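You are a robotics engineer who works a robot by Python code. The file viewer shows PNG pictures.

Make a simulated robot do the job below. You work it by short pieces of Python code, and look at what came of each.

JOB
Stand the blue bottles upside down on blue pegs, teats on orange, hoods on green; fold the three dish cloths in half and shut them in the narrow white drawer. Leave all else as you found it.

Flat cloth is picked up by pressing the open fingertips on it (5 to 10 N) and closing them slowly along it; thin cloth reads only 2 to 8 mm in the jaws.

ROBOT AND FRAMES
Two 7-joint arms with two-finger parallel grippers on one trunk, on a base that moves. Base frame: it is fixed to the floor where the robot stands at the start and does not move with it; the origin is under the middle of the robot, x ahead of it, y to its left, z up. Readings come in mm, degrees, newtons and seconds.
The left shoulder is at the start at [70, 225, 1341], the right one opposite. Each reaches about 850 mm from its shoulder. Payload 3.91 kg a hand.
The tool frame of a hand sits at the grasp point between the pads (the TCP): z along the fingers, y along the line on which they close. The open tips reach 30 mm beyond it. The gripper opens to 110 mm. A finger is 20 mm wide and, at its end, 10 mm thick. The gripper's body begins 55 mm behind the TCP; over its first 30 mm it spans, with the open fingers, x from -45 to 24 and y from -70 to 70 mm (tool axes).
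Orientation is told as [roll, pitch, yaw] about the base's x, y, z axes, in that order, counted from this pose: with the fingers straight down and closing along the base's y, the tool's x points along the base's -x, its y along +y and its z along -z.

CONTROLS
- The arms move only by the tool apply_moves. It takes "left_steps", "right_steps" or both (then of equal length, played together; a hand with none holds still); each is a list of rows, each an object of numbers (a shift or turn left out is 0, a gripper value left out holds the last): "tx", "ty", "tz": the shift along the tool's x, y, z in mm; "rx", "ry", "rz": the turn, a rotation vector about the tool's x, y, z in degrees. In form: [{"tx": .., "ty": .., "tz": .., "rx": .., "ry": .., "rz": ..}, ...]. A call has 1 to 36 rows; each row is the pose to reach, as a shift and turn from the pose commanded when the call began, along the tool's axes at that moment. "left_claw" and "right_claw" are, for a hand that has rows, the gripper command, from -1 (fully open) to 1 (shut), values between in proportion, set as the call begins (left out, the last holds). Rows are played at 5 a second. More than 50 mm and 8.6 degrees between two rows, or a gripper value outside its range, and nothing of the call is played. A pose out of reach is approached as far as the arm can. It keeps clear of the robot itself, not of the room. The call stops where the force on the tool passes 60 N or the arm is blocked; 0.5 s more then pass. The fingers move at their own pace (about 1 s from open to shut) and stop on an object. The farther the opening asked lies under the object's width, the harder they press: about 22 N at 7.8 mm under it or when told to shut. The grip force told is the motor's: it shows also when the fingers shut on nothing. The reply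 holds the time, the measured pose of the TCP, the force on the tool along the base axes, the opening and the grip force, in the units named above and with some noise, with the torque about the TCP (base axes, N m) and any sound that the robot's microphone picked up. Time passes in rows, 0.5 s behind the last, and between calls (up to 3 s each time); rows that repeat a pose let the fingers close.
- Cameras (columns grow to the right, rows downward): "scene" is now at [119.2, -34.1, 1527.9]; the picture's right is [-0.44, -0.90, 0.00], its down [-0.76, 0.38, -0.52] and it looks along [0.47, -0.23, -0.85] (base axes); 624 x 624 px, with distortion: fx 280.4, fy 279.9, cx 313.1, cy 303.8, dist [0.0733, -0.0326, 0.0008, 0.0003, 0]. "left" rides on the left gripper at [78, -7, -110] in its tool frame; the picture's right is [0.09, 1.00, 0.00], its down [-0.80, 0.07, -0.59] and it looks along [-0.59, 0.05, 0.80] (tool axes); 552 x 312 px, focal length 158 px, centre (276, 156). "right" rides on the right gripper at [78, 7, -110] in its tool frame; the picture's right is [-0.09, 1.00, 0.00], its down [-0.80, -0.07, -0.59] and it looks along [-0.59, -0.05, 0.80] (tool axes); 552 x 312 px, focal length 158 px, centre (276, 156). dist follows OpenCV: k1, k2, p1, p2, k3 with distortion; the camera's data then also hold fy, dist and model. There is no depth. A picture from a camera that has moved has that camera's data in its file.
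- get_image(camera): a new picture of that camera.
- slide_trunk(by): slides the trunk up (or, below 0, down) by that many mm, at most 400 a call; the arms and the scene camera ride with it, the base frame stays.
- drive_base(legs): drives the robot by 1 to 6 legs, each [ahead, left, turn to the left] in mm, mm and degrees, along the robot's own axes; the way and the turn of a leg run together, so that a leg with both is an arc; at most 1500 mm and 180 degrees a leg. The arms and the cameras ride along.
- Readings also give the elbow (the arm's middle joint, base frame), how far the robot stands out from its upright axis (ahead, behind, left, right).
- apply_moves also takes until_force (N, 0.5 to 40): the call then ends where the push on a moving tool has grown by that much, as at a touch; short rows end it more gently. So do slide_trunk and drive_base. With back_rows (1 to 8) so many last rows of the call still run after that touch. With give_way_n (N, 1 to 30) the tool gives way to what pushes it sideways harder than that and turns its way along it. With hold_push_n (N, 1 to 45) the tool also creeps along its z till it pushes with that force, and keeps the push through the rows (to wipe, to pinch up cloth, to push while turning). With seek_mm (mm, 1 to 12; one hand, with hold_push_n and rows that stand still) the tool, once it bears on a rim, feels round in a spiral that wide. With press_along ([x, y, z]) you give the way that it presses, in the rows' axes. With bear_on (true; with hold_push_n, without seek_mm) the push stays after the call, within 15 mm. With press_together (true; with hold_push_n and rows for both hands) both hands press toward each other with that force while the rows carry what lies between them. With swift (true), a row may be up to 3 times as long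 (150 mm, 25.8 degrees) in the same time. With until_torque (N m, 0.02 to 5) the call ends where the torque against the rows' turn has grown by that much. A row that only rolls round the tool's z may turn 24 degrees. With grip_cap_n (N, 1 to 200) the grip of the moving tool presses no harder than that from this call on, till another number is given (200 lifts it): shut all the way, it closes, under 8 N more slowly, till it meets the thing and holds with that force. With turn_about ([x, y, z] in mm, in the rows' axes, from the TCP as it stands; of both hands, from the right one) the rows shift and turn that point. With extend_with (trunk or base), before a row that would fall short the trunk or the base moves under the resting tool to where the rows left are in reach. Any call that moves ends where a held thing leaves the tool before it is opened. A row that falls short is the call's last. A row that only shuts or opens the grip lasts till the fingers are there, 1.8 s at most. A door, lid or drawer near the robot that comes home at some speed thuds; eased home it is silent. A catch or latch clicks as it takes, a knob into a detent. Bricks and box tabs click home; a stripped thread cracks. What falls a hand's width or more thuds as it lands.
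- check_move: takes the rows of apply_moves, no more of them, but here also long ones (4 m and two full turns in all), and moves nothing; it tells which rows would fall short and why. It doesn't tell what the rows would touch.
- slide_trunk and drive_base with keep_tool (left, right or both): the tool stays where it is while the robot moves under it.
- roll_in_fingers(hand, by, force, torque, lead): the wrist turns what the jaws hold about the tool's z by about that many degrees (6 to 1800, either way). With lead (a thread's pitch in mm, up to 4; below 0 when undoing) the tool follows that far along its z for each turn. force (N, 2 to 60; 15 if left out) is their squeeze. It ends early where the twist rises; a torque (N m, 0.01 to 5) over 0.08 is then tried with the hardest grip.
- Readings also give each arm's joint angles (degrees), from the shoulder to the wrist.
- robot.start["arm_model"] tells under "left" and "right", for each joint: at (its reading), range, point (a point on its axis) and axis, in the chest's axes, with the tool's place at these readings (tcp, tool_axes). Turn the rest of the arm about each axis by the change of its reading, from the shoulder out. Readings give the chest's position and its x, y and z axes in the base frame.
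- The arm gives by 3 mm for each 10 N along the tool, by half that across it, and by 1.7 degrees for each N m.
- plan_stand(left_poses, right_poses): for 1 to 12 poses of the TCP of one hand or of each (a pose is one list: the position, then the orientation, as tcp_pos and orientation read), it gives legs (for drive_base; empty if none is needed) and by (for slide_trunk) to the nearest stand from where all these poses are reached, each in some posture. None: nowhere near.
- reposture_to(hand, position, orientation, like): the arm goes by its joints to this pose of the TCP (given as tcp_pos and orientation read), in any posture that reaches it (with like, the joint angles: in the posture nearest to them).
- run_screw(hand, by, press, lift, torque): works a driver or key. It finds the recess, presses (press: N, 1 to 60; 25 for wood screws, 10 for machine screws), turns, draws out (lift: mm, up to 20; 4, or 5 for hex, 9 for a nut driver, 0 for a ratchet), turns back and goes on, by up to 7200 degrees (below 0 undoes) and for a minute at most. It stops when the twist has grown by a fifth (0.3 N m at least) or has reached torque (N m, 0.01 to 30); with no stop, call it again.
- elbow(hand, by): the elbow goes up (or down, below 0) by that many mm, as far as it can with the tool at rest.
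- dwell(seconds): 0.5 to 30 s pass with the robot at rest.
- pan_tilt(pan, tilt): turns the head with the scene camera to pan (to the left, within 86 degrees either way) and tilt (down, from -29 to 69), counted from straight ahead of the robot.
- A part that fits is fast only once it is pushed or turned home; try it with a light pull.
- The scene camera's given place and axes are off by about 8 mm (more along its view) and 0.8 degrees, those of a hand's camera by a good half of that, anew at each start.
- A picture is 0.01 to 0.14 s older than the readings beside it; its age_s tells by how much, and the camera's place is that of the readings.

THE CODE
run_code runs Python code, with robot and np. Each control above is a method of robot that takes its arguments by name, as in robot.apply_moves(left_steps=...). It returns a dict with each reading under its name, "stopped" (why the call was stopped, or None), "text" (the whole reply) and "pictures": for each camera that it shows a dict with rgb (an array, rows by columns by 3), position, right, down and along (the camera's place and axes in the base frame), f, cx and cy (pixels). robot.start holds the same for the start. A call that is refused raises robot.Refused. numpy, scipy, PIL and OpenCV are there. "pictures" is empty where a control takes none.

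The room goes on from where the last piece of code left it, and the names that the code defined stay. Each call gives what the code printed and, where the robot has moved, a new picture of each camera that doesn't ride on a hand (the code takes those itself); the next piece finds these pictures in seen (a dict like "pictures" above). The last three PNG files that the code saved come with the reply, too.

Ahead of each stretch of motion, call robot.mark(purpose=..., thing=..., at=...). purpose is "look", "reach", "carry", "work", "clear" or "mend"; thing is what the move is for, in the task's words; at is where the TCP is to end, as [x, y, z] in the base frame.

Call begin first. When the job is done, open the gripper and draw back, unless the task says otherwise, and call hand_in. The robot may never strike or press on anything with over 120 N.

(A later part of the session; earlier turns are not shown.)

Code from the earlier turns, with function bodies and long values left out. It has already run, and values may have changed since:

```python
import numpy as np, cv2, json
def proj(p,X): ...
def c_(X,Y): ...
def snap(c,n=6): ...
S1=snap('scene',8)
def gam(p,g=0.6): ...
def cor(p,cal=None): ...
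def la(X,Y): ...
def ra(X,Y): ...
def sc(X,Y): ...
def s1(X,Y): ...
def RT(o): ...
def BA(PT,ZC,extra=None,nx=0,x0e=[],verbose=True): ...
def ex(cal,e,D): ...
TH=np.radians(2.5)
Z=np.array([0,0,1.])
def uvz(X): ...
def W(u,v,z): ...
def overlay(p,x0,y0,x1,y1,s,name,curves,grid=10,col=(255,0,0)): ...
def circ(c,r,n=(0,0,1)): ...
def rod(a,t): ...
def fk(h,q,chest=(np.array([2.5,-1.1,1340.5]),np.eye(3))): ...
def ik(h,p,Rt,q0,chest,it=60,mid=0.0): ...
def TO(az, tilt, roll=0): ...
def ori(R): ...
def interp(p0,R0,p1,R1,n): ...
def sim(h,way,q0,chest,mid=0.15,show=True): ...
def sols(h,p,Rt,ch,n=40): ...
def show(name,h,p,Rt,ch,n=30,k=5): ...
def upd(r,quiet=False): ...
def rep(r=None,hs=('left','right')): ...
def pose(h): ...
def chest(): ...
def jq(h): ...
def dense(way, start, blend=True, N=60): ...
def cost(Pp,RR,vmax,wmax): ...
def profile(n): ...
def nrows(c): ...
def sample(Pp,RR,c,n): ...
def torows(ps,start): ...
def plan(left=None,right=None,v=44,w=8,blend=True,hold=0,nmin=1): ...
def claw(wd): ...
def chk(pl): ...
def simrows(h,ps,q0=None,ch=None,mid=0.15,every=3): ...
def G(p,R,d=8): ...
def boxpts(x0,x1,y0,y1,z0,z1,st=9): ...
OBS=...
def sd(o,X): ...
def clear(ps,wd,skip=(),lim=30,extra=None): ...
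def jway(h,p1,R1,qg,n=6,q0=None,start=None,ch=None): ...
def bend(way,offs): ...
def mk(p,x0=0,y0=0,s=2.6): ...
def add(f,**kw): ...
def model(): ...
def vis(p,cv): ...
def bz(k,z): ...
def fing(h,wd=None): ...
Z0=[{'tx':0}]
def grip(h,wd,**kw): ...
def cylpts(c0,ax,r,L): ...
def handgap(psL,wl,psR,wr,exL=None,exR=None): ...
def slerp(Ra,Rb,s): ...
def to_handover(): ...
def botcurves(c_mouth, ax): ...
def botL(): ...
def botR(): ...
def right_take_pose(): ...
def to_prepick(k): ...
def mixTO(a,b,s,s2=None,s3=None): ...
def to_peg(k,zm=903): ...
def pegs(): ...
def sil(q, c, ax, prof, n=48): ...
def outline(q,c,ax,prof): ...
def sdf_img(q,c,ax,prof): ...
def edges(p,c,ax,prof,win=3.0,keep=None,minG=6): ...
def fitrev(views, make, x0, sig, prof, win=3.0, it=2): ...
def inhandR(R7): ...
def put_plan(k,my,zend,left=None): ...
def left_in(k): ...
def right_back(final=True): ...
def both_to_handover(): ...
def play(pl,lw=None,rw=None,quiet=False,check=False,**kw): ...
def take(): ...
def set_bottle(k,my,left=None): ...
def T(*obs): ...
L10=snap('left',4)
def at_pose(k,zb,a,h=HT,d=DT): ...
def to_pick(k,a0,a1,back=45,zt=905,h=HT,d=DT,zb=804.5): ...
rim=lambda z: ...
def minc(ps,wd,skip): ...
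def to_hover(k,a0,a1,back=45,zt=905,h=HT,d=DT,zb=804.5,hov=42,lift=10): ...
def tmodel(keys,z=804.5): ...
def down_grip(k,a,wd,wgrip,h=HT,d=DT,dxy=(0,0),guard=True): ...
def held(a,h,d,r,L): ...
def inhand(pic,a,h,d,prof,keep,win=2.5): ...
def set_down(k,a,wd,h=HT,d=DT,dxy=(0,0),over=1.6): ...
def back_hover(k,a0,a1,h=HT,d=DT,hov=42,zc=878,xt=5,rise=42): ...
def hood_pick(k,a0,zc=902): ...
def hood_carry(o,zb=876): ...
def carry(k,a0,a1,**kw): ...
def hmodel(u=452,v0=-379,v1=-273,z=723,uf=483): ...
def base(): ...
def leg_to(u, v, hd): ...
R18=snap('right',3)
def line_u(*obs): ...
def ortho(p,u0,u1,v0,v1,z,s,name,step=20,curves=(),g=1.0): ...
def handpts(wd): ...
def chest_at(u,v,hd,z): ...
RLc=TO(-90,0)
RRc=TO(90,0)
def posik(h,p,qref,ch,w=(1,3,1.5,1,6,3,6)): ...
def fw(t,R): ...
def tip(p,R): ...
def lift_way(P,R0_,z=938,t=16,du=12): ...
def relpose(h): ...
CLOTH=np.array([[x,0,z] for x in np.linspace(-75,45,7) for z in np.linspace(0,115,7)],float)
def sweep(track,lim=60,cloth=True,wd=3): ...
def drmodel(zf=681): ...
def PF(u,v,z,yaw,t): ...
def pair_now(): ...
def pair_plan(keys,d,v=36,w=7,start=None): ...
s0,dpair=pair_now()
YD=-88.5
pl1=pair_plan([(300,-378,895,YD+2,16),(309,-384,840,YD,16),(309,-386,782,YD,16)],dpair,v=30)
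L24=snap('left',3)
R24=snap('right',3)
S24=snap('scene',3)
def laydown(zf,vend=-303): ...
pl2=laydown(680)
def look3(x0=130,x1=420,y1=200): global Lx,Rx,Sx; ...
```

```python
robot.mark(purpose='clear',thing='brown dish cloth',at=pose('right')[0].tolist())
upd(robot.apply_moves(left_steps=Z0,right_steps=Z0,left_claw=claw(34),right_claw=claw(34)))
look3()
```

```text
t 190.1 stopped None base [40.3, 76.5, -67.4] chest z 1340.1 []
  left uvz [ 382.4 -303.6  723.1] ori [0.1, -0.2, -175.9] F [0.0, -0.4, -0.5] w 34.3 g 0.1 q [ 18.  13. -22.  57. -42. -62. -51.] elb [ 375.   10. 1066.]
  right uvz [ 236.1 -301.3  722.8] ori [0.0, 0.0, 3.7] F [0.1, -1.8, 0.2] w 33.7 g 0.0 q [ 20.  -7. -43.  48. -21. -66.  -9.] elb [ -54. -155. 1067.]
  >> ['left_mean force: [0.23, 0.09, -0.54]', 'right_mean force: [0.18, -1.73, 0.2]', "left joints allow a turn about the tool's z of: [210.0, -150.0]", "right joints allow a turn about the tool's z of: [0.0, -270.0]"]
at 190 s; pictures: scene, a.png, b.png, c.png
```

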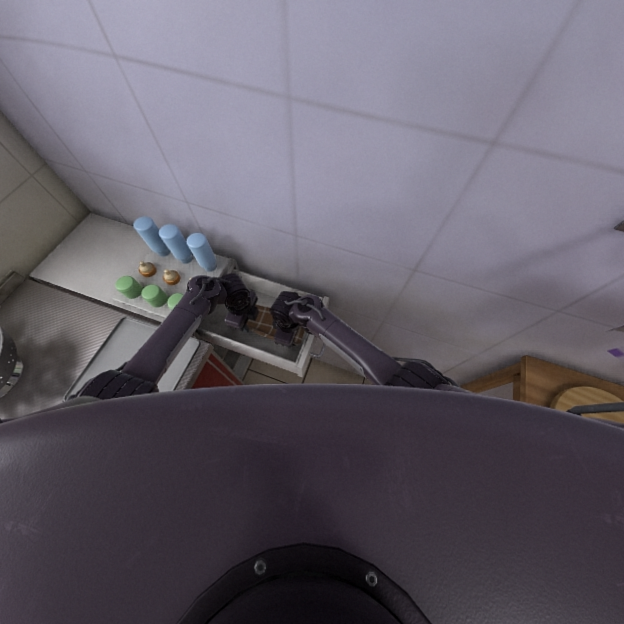

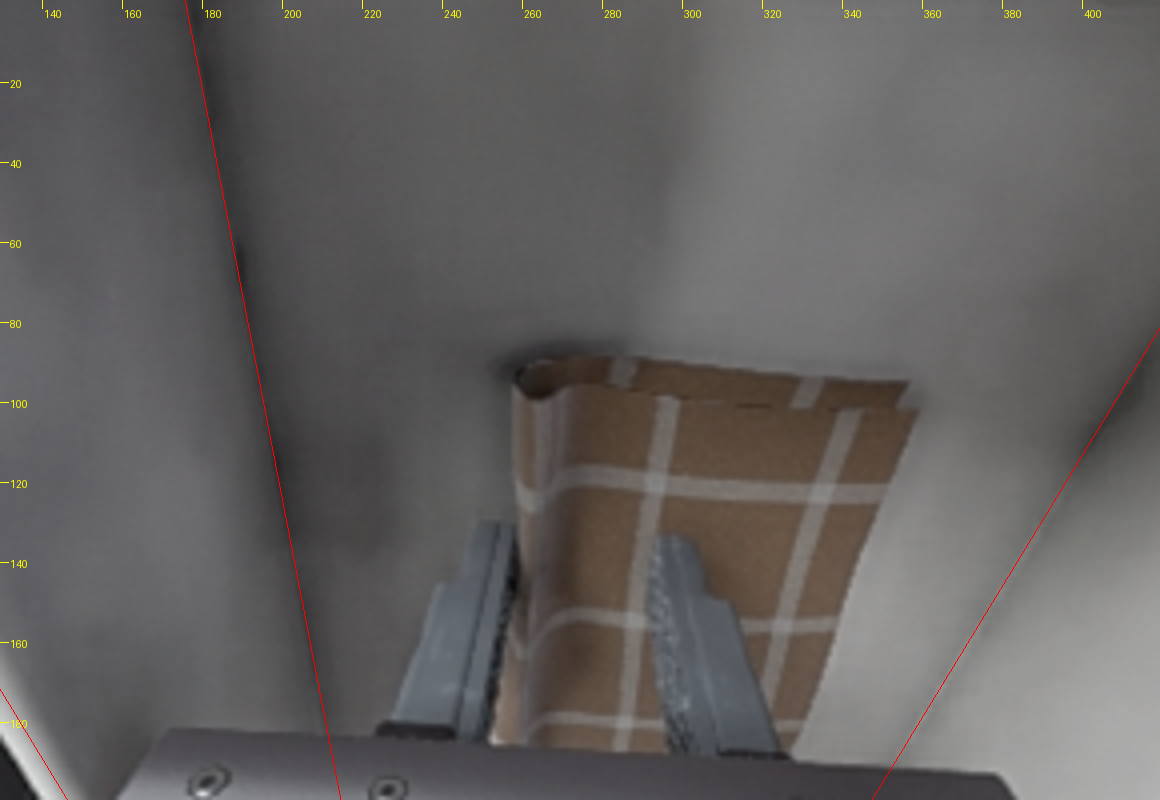

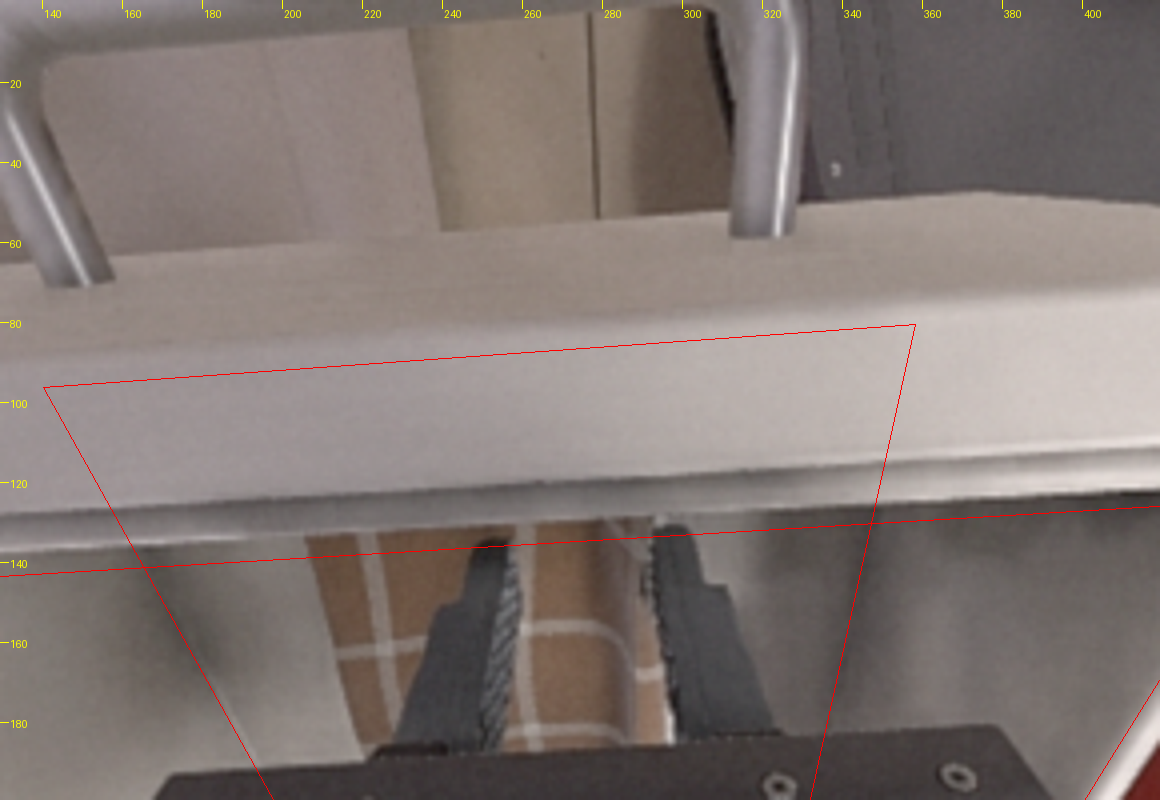

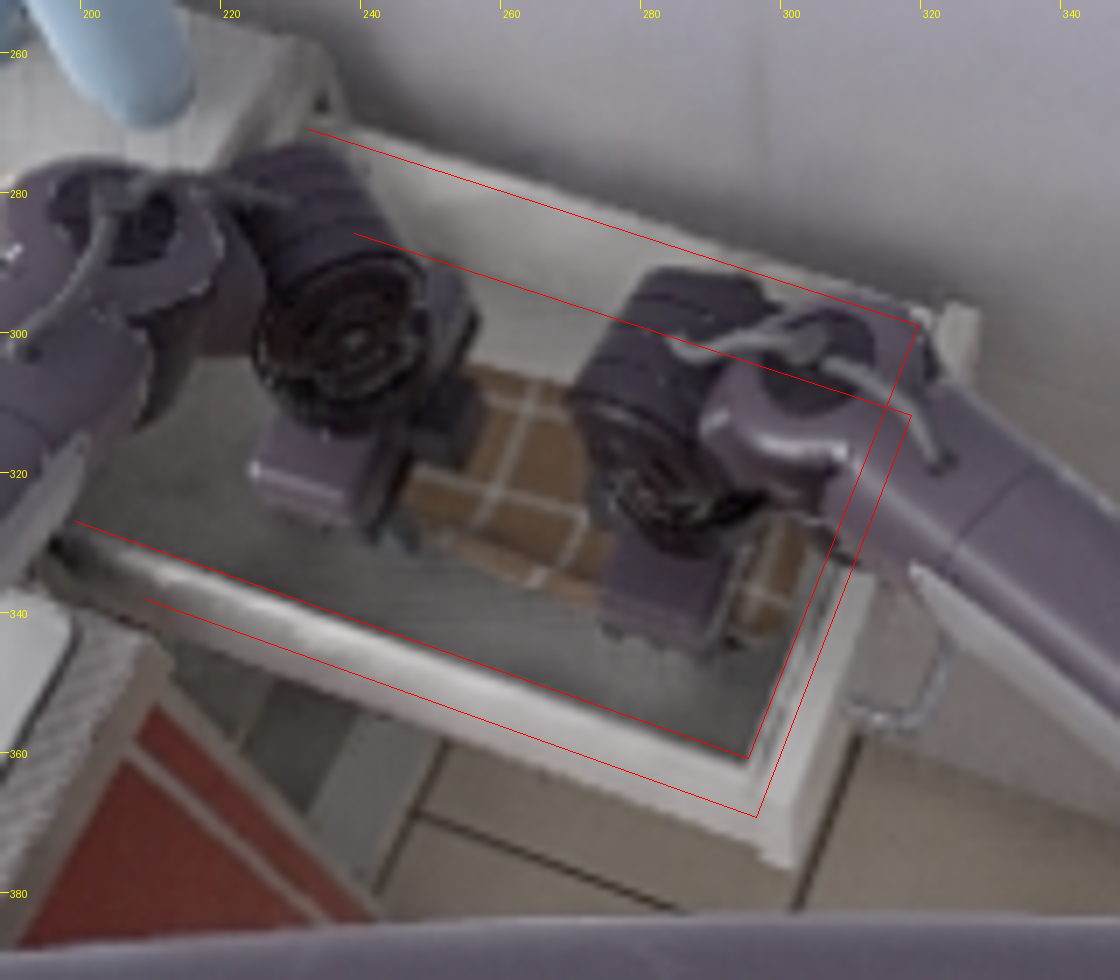

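```python
ortho(R18,-700,600,-400,1500,0,.6,'a.png',step=100,g=.7)
ortho(L10,-900,600,-400,1500,0,.6,'b.png',step=100,g=.7)
ortho(S1,-300,600,-400,1600,0,.6,'c.png',step=100,g=.7)
dnew=np.array([5.0,147,0])
s=pair_now()[0]; x,y,hd=base(); bu,bv,_=uvz([x,y,0]); hr=hd-2.5
cu,cv_=bu+458*np.cos(np.radians(hr)),bv+458*np.sin(np.radians(hr)); print(cu,cv_,hr)
pl=pair_plan([(s[0],s[1]+6,s[2]+14,YD,0),(s[0]-2,s[1]+10,s[2]+70,YD,1),(s[0]-25,-312,825,YD+5,4),(cu,cv_,885,hr,8)],dnew,v=34)
for h in pl: simrows(h,pl[h],mid=.03,every=3); clear(pl[h],60,lim=40)
chk(pl)
```

```text
200.9946665834092 -355.4358398191877 -69.9
0 [ 382.7 -297.7  734.2] [ 16.  14. -21.  60. -45. -64. -49.] dq 3 err 0 elb [ 378.   16. 1063.] wr [ 383. -298.  924.]
3 [ 374.9 -294.   819.8] [  9.   7.  -4.  79. -62. -81. -42.] dq 7 err 0 elb [ 338.   36. 1048.] wr [ 374. -287. 1010.]
6 [ 323.1 -314.   889.4] [  5.  -4.  -3.  94. -52. -95. -42.] dq 6 err 0 elb [ 277.   37. 1043.] wr [ 318. -295. 1078.]
9 [ 269.4 -328.6  915.1] [  5.  -4. -15.  98. -39. -97. -36.] dq 3 err 0 elb [ 277.   38. 1043.] wr [ 260. -304. 1103.]
clearance {'cab': (32, 0), 'gr1': (23, 1), 'tor1': (20, 0), 'tnor1': (34, 0), 'rack': (22, 0), 'drL': (16, 0), 'drB': (23, 0)}
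0 [ 235.7 -296.5  734.1] [ 19.  -6. -43.  52. -23. -69.  -7.] dq 4 err 0 elb [ -58. -153. 1065.] wr [ 236. -296.  924.]
3 [ 227.8 -298.   819.5] [ 13.  -4. -37.  74. -33. -84.  -4.] dq 7 err 0 elb [ -82. -132. 1053.] wr [ 227. -291. 1009.]
6 [ 178.8 -342.4  888.6] [  8.  -4. -23.  90. -42. -95. -18.] dq 7 err 0 elb [ -96. -111. 1046.] wr [ 174. -323. 1078.]
9 [ 129.7 -374.4  914.4] [  4.  -4. -13.  98. -42. -97. -36.] dq 4 err 0 elb [-103.  -94. 1043.] wr [ 121. -350. 1103.]
clearance {'drL': (16, 0), 'drF': (25, 0), 'drB': (23, 0), 'wall': (20, 9)}
10 rows: every row is in reach
at 190 s; pictures: scene, a.png, b.png, c.png
```

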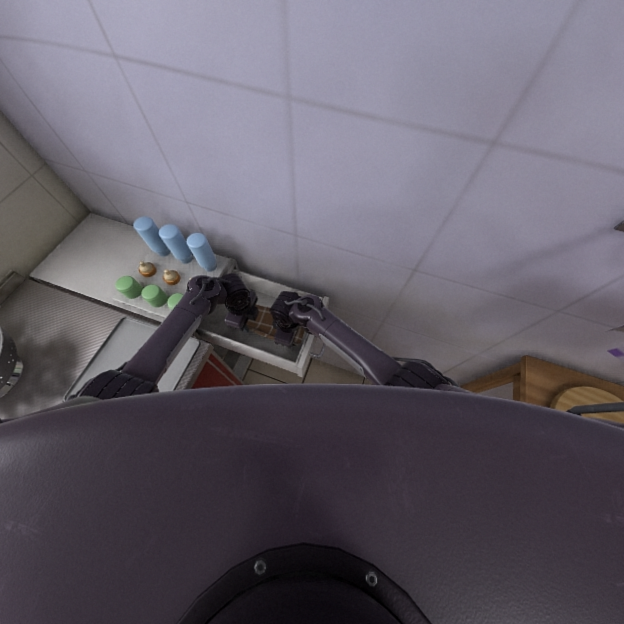

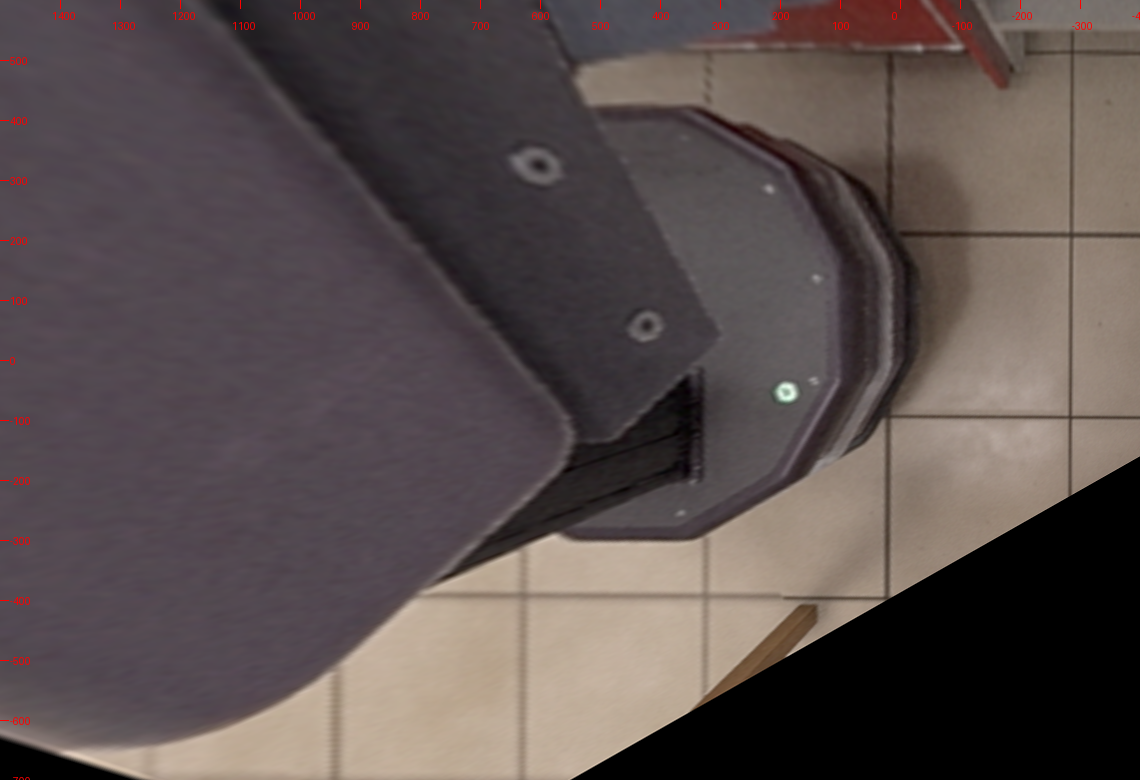

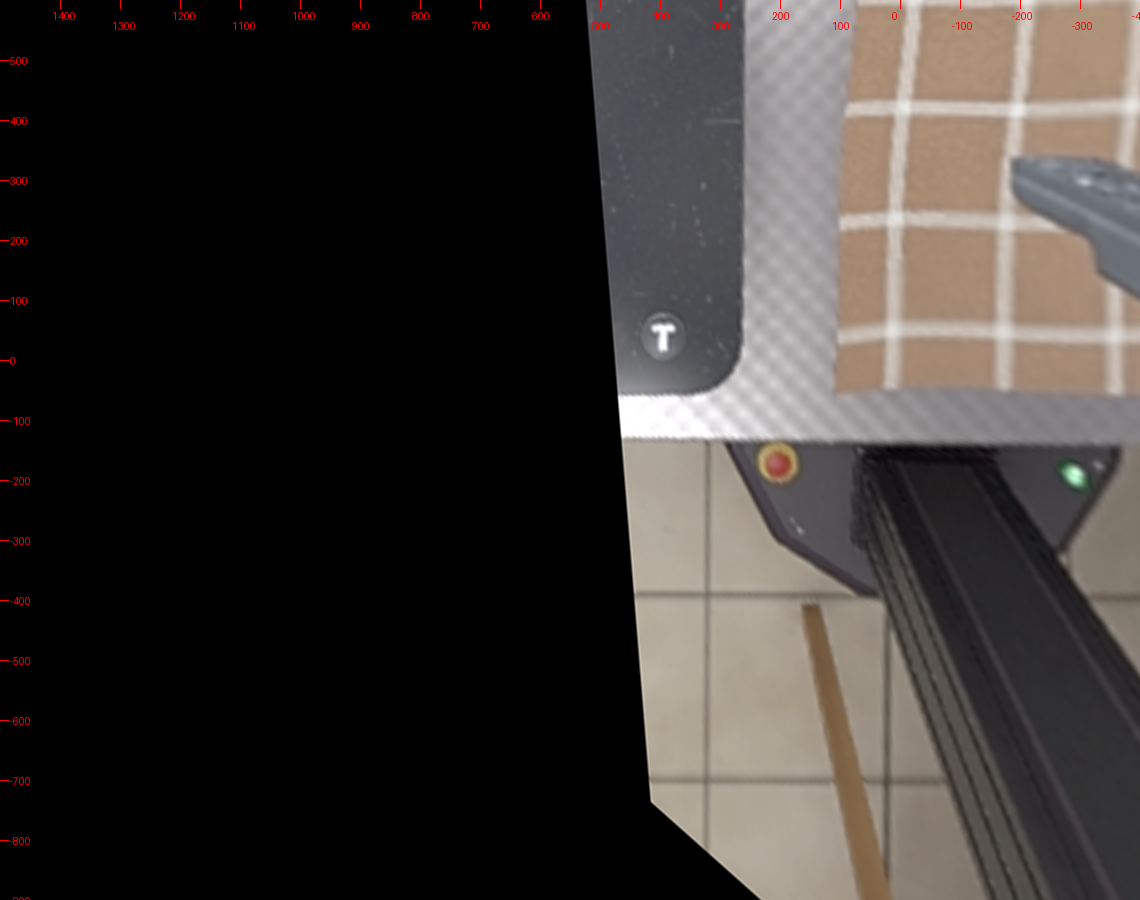

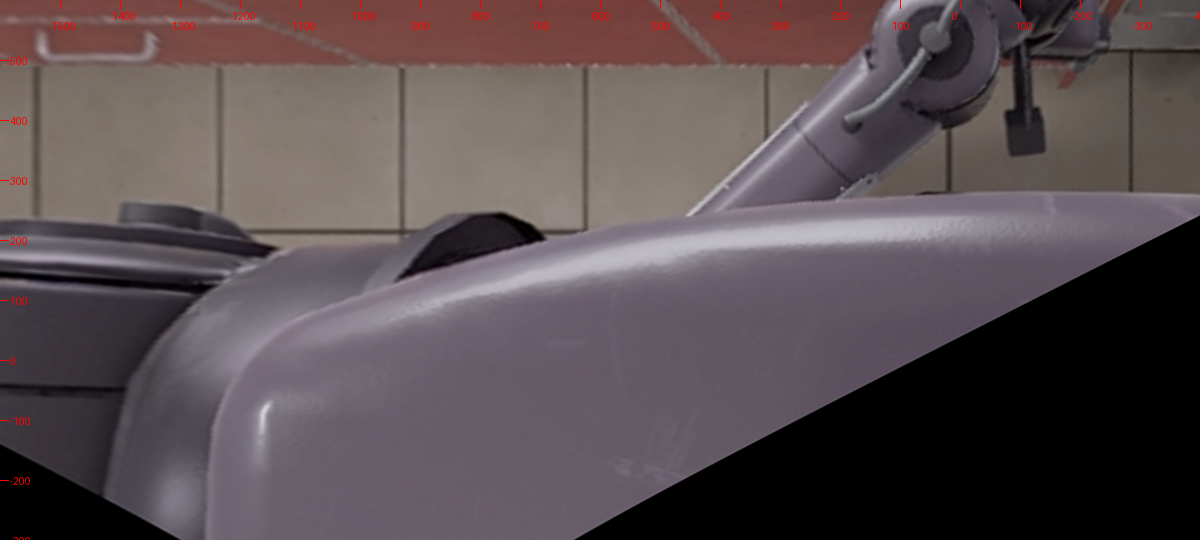

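```python
import inspect
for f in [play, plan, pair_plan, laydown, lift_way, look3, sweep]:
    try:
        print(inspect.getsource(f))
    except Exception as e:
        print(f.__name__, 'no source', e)
print(type(pl), len(pl))
print(pose('left'), pose('right'))
```

```text
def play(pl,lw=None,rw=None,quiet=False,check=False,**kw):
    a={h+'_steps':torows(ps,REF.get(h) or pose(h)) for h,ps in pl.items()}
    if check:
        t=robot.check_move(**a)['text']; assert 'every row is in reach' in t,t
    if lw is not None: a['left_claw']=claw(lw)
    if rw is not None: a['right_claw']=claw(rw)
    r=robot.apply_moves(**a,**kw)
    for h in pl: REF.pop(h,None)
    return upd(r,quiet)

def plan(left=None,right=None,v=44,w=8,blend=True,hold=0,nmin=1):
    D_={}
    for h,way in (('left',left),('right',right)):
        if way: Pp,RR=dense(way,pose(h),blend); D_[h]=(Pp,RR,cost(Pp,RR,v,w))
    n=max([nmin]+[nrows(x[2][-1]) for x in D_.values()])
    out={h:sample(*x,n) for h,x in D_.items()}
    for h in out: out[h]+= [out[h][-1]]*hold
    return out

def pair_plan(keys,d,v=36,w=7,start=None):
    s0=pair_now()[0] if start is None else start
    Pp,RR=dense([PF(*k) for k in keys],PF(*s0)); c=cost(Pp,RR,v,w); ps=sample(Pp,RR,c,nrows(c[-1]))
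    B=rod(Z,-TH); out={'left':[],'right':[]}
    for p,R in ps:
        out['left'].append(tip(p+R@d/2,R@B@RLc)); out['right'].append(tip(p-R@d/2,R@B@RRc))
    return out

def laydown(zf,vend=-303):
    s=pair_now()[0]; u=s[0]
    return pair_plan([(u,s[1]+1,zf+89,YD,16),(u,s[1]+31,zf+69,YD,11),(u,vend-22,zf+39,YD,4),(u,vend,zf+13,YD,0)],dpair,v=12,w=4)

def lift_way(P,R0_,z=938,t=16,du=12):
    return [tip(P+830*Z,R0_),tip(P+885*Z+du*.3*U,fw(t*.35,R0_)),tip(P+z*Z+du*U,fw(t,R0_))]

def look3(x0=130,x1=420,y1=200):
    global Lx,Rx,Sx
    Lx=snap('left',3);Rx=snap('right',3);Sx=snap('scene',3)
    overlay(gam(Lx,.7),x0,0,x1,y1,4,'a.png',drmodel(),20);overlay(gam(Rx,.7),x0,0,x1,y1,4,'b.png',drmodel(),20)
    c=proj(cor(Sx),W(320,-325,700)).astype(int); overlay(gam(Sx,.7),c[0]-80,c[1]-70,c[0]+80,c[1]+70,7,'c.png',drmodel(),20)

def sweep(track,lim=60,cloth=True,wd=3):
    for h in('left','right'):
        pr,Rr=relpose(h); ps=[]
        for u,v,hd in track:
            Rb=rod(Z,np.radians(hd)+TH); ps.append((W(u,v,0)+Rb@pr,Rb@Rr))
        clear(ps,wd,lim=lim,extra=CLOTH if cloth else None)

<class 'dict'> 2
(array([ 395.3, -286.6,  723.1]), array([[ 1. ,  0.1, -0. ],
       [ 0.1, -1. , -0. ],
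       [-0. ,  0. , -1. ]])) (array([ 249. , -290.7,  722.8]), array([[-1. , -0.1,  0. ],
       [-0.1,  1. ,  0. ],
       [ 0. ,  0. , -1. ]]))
at 190 s; pictures: none, as the robot has not moved
```

```python
robot.mark(purpose='clear',thing='brown dish cloth',at=[float(x) for x in pl['right'][-1][0]])
r=play(pl,lw=60,rw=60,check=True)
look3()
```

```text
t 193.3 stopped None base [40.3, 76.5, -67.4] chest z 1340.4 []
  left uvz [ 269.  -329.   914.2] ori [7.7, 0.0, -157.5] F [-1.1, 0.3, 0.1] w 60.4 g 0.1 q [  6.  -7. -10.  95. -57. -98. -24.] elb [ 262.   26. 1047.]
  right uvz [ 130.7 -375.2  914.2] ori [-7.7, 0.0, 22.7] F [0.5, -1.2, 0.0] w 59.7 g 0.1 q [  4.  -5. -12.  98. -48. -98. -32.] elb [ -99.  -94. 1045.]
  >> ["left joints allow a turn about the tool's z of: [20.0, -10.0]", "right joints allow a turn about the tool's z of: [10.0, -40.0]"]
at 193 s; pictures: scene, a.png, b.png, c.png
```

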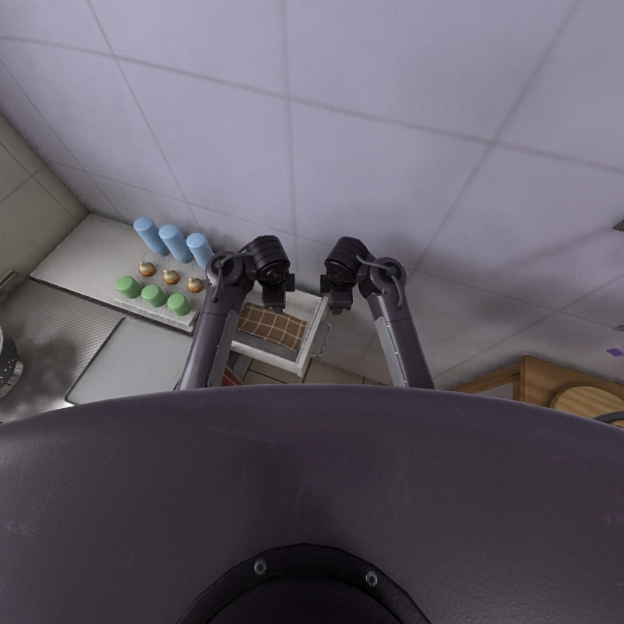

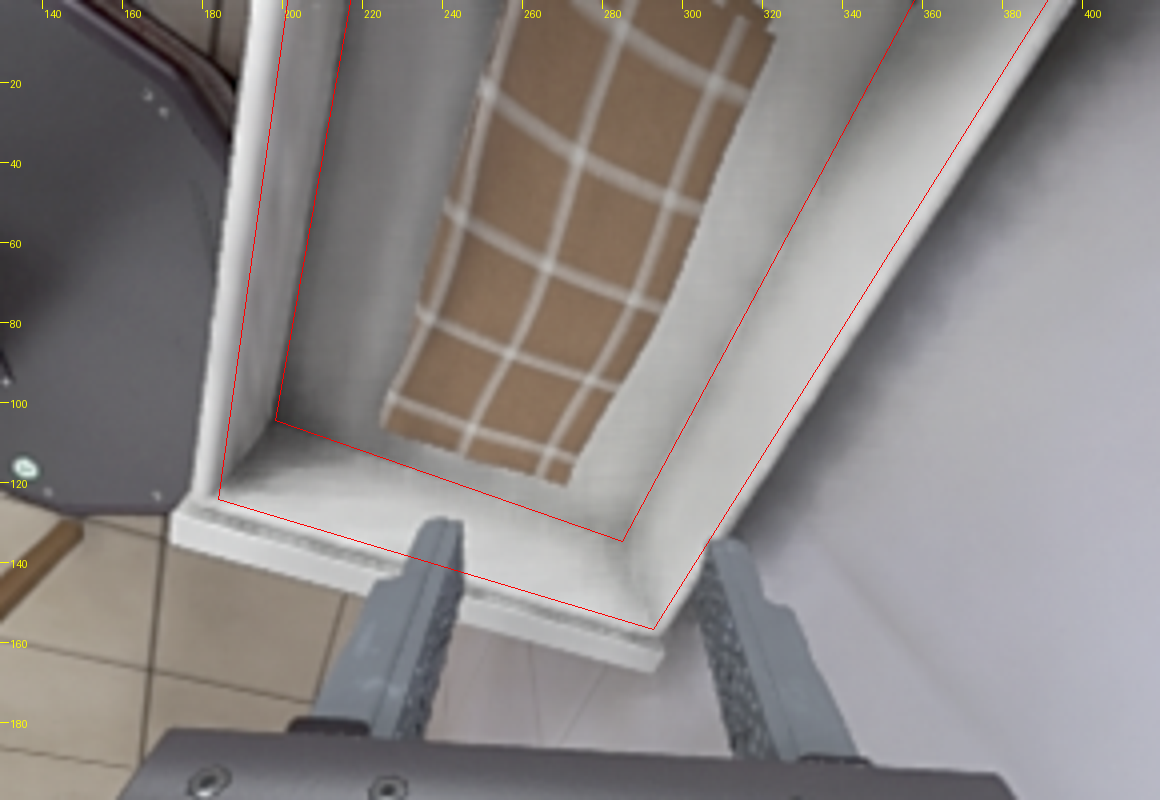

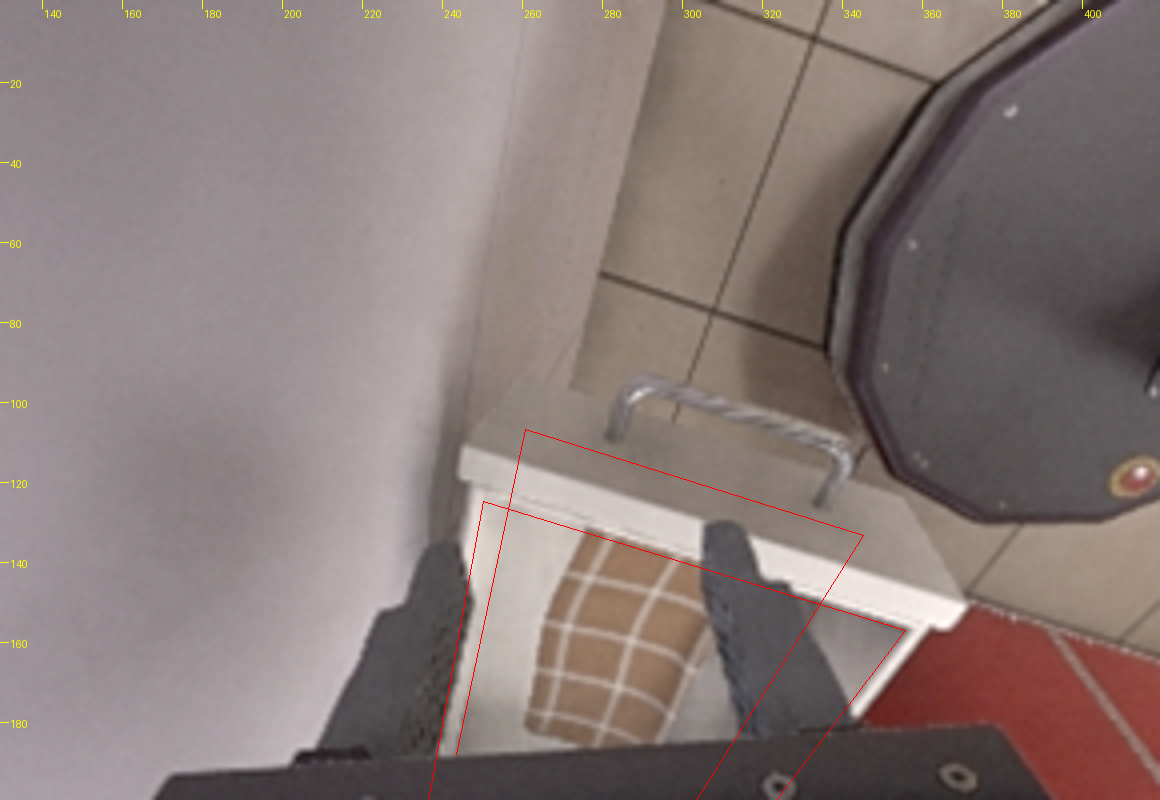

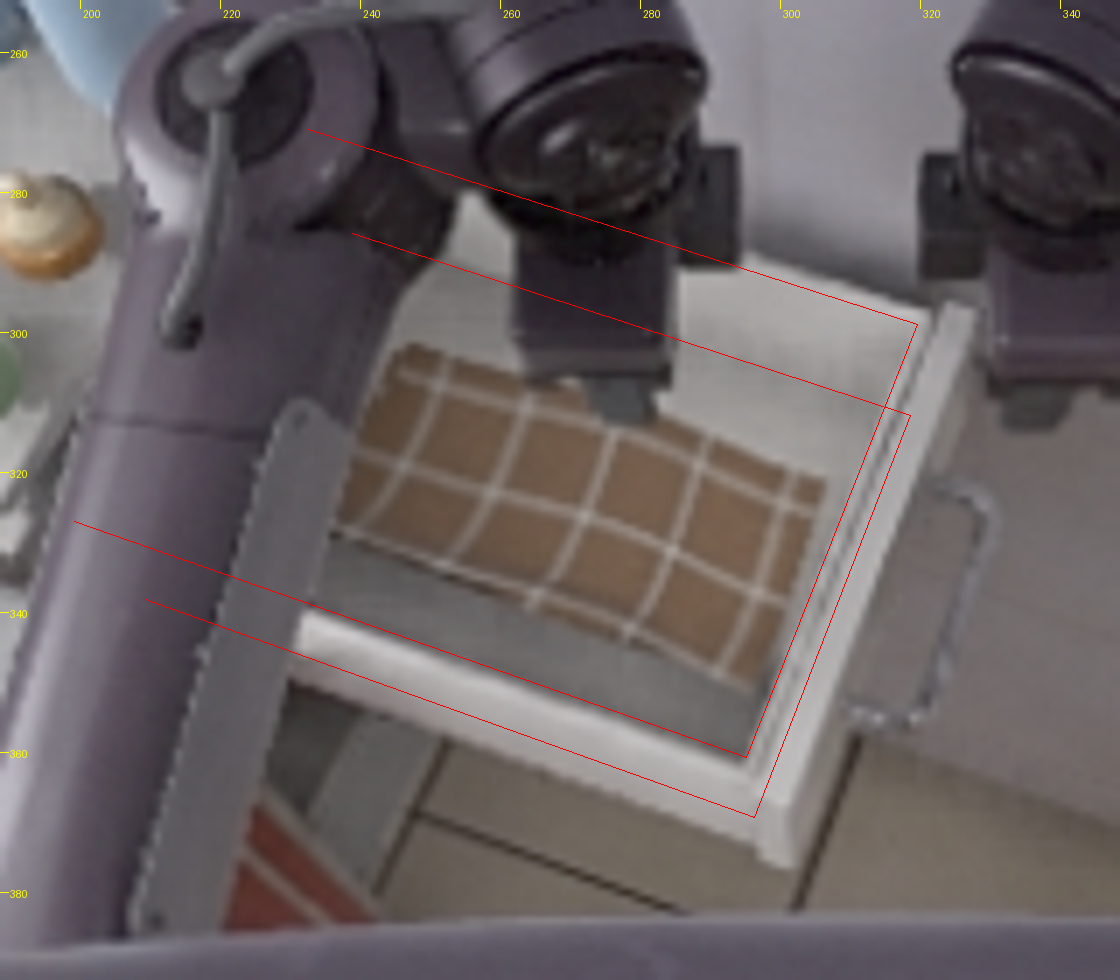

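```python
print(OBS); print(CLOTH)
ortho(gam(Lx,.7),170,480,-440,-210,684,3,'a.png')
ortho(gam(Sx,.7),170,480,-440,-210,684,3,'b.png')
ortho(gam(Rx,.7),170,480,-440,-210,684,3,'c.png')
```

```text
{'wall': ('plane', -461.0), 'counter': ('box', [418, 1000, -182, 3000, 0, 800]), 'tray': ('box', [432, 665, -172, 50, 0, 804.5]), 'cab': ('box', [481, 1000, -457, -195, 0, 801]), 'colander': ('cyl', [850, 60, 122, 800, 945]), 'blue1': ('cyl', [530, -397, 25, 814, 938]), 'blue2': ('cyl', [608, -397, 25, 814, 938]), 'blue3': ('cyl', [685, -397, 25, 814, 938]), 'gr1': ('cyl', [529.5, -248.7, 24, 815, 864]), 'gr2': ('cyl', [607.2, -249, 24, 815, 864]), 'gr3': ('cyl', [685, -249.2, 24, 815, 864]), 'cooker': ('cyl', [870, 455, 130, 800, 1090]), 'cookerh': ('box', [815, 890, 305, 360, 990, 1030]), 'scale': ('box', [440, 672, 345, 528, 800, 818]), 'trayrimR': ('box', [432, 665, -180, -173, 0, 811.5]), 'trayrimL': ('box', [432, 665, 44.5, 52, 0, 811.5]), 'trayrimF': ('box', [430, 440, -174, 52, 0, 811.5]), 'tor3': ('cyl', [684.8, -321.9, 21, 815, 840]), 'tnor3': ('cyl', [684.8, -321.9, 6, 815, 863]), 'tor2': ('cyl', [607.1, -321.7, 21, 815, 840]), 'tnor2': ('cyl', [607.1, -321.7, 6, 815, 863]), 'tor1': ('cyl', [529.6, -321.6, 21, 815, 840]), 'tnor1': ('cyl', [529.6, -321.6, 6, 815, 863]), 'rack': ('box', [489, 725, -445, -208, 800, 815.3]), 'drL': ('box', [179, 481, -222, -215, 668, 774]), 'drR': ('box', [179, 481, -434, -427, 668, 775]), 'drF': ('box', [161, 187, -442, -207, 662, 780]), 'drB': ('box', [179, 481, -434, -215, 668, 681])}
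[[-75.    0.    0. ]
 [-75.    0.   19.2]
 [-75.    0.   38.3]
 [-75.    0.   57.5]
 [-75.    0.   76.7]
 [-75.    0.   95.8]
 [-75.    0.  115. ]
 [-55.    0.    0. ]
 [-55.    0.   19.2]
 [-55.    0.   38.3]
 [-55.    0.   57.5]
 [-55.    0.   76.7]
 [-55.    0.   95.8]
 [-55.    0.  115. ]
 [-35.    0.    0. ]
 [-35.    0.   19.2]
 [-35.    0.   38.3]
 [-35.    0.   57.5]
 [-35.    0.   76.7]
 [-35.    0.   95.8]
 [-35.    0.  115. ]
 [-15.    0.    0. ]
 [-15.    0.   19.2]
 [-15.    0.   38.3]
 [-15.    0.   57.5]
 [-15.    0.   76.7]
 [-15.    0.   95.8]
 [-15.    0.  115. ]
 [  5.    0.    0. ]
 [  5.    0.   19.2]
 [  5.    0.   38.3]
 [  5.    0.   57.5]
 [  5.    0.   76.7]
 [  5.    0.   95.8]
 [  5.    0.  115. ]
 [ 25.    0.    0. ]
 [ 25.    0.   19.2]
 [ 25.    0.   38.3]
 [ 25.    0.   57.5]
 [ 25.    0.   76.7]
 [ 25.    0.   95.8]
 [ 25.    0.  115. ]
 [ 45.    0.    0. ]
 [ 45.    0.   19.2]
 [ 45.    0.   38.3]
 [ 45.    0.   57.5]
 [ 45.    0.   76.7]
 [ 45.    0.   95.8]
 [ 45.    0.  115. ]]
at 193 s; pictures: a.png, b.png, c.png
```

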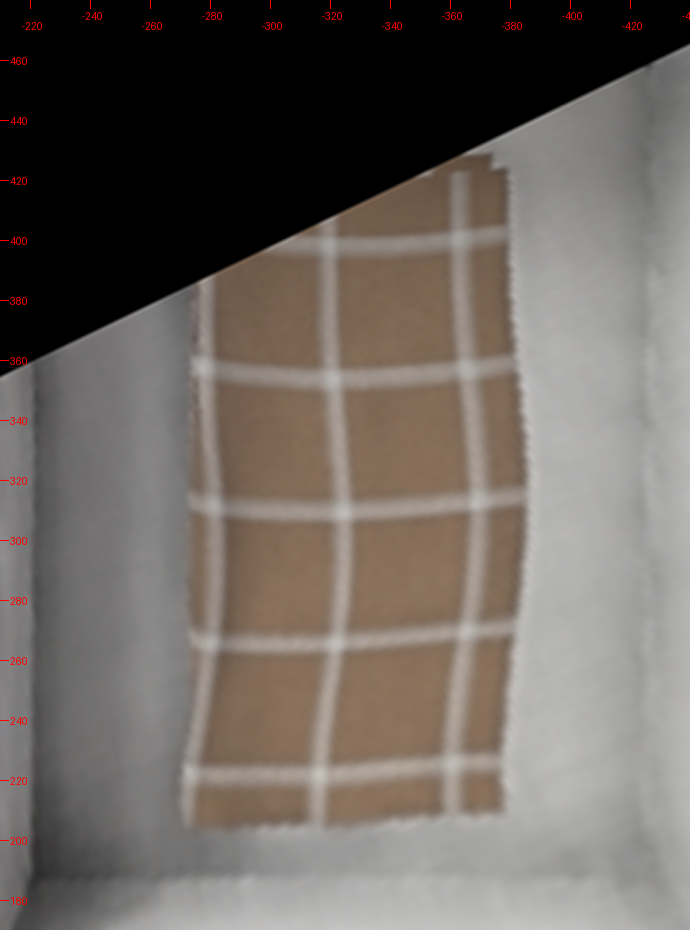

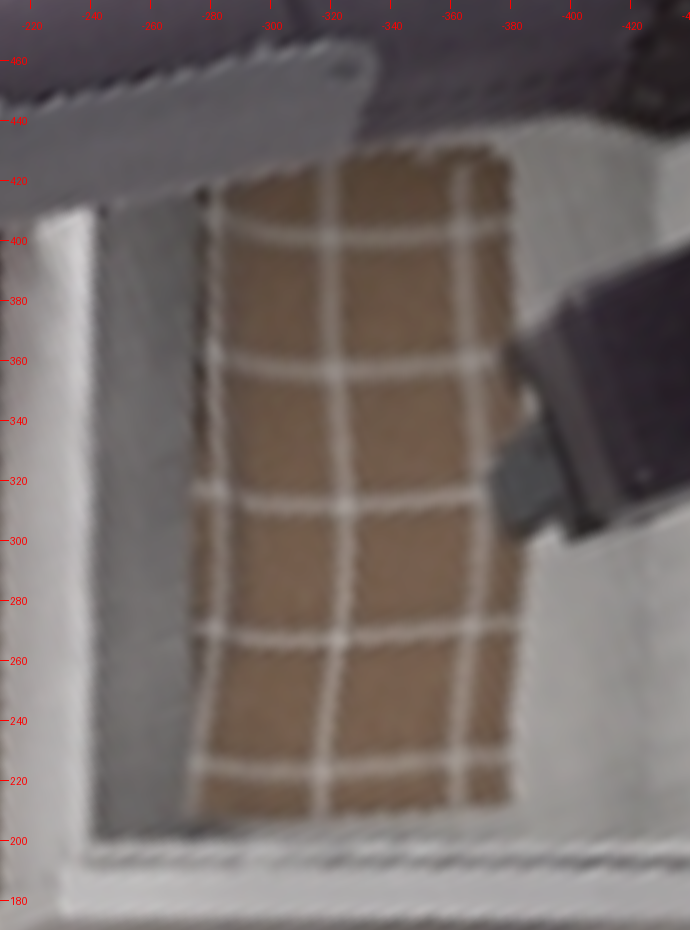

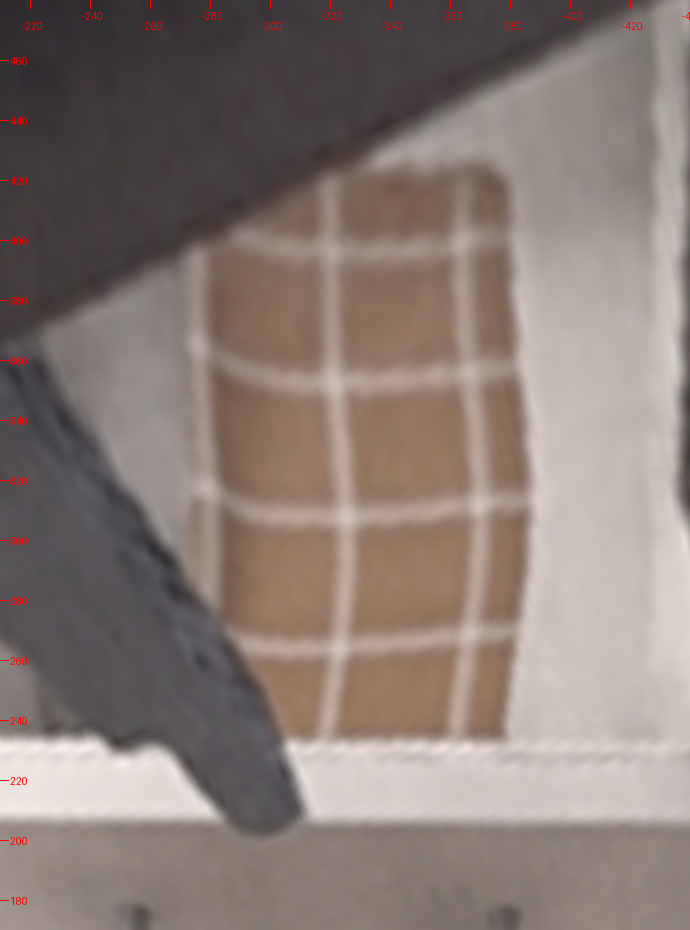

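```python
def room():
    x,y,h=base(); a=uvz(np.array([x,y,0.])); return np.array([a[0],a[1],h-2.5])
def arcleg(a,b):
    t=np.radians(b[2]-a[2]); ang=np.radians(a[2])+t/2; d=np.array(b[:2],float)-np.array(a[:2],float)
    k=1.0 if abs(t)<1e-6 else (t/2)/np.sin(t/2); c,s=np.cos(ang),np.sin(ang)
    return [float(k*(c*d[0]+s*d[1])),float(k*(-s*d[0]+c*d[1])),float(b[2]-a[2])]
def legtrack(a,legs,n=24):
    u,v,h=a; out=[(u,v,h)]
    for f,l,t in legs:
        for i in range(n):
            m=np.radians(h+t/n/2); u+=(f*np.cos(m)-l*np.sin(m))/n; v+=(f*np.sin(m)+l*np.cos(m))/n; h+=t/n; out.append((u,v,h))
    return out
a=room(); print(a)
mid=(72,290,0); end=(91,664,0)
legs=[arcleg(a,mid),arcleg(mid,end)]; print(legs)
tr=legtrack(a,legs); print(np.round(tr[::4]))
OBS['kettle']=('box',[540,740,1100,1300,800,1040]); OBS['kbase']=('box',[680,860,880,1050,800,840]); OBS['btray']=('box',[725,950,650,900,800,840])
sweep(tr,cloth=False,wd=60,lim=100)
```

```text
[ 43.6  74.7 -69.9]
[[-106.5618803753945, 205.26093569674057, 69.9], [19.0, 374.0, 0.0]]
[[ 44.  75. -70.]
 [ 67. 106. -58.]
 [ 83. 140. -47.]
 [ 92. 178. -35.]
 [ 93. 216. -23.]
 [ 86. 254. -12.]
 [ 72. 290.   0.]
 [ 75. 352.   0.]
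 [ 78. 415.   0.]
 [ 82. 477.   0.]
 [ 85. 539.   0.]
 [ 88. 602.   0.]
 [ 91. 664.   0.]]
clearance {'wall': (58, 0), 'counter': (79, 7), 'tray': (75, 14), 'gr1': (64, 7), 'trayrimR': (75, 6), 'trayrimF': (68, 9), 'rack': (79, 7), 'cab': (90, 7), 'trayrimL': (68, 14), 'scale': (61, 23)}
clearance {'wall': (19, 0), 'drF': (99, 1), 'counter': (79, 13), 'tray': (75, 18), 'gr1': (87, 11), 'trayrimR': (77, 11), 'trayrimF': (68, 16), 'rack': (90, 11), 'cab': (96, 12), 'trayrimL': (68, 18), 'scale': (61, 32)}
at 193 s; pictures: none, as the robot has not moved
```

```python
robot.mark(purpose='reach',thing='orange dish cloth',at=[float(x) for x in W(550,592,830)])
r=upd(robot.drive_base(legs=legs)); print(room())
Lx=snap('left',3);Rx=snap('right',3);Sx=snap('scene',3)
ortho(Lx,410,700,520,830,801,3,'a.png',g=.8)
ortho(Rx,410,700,520,830,801,3,'b.png',g=.8)
ortho(Sx,380,900,480,1300,801,1.4,'c.png',g=.8,step=40)
```

```text
t 199.0 stopped None base [65.1, 669.4, 2.1] chest z 1340.4 []
  left uvz [555.  732.1 914.1] ori [7.7, 0.4, -87.9] F [-0.6, 1.9, -0.3] w 60.4 g 0.0 q [  6.  -7. -10.  95. -57. -99. -24.] elb [ 220.  851. 1047.]
  right uvz [550.2 586.7 914.1] ori [-7.7, -0.1, 92.4] F [2.1, -0.5, -0.1] w 59.7 g 0.0 q [  4.  -5. -12.  98. -48. -98. -32.] elb [ 207.  470. 1045.]
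[ 94.2 665.9  -0.4]
at 199 s; pictures: scene, a.png, b.png, c.png
```

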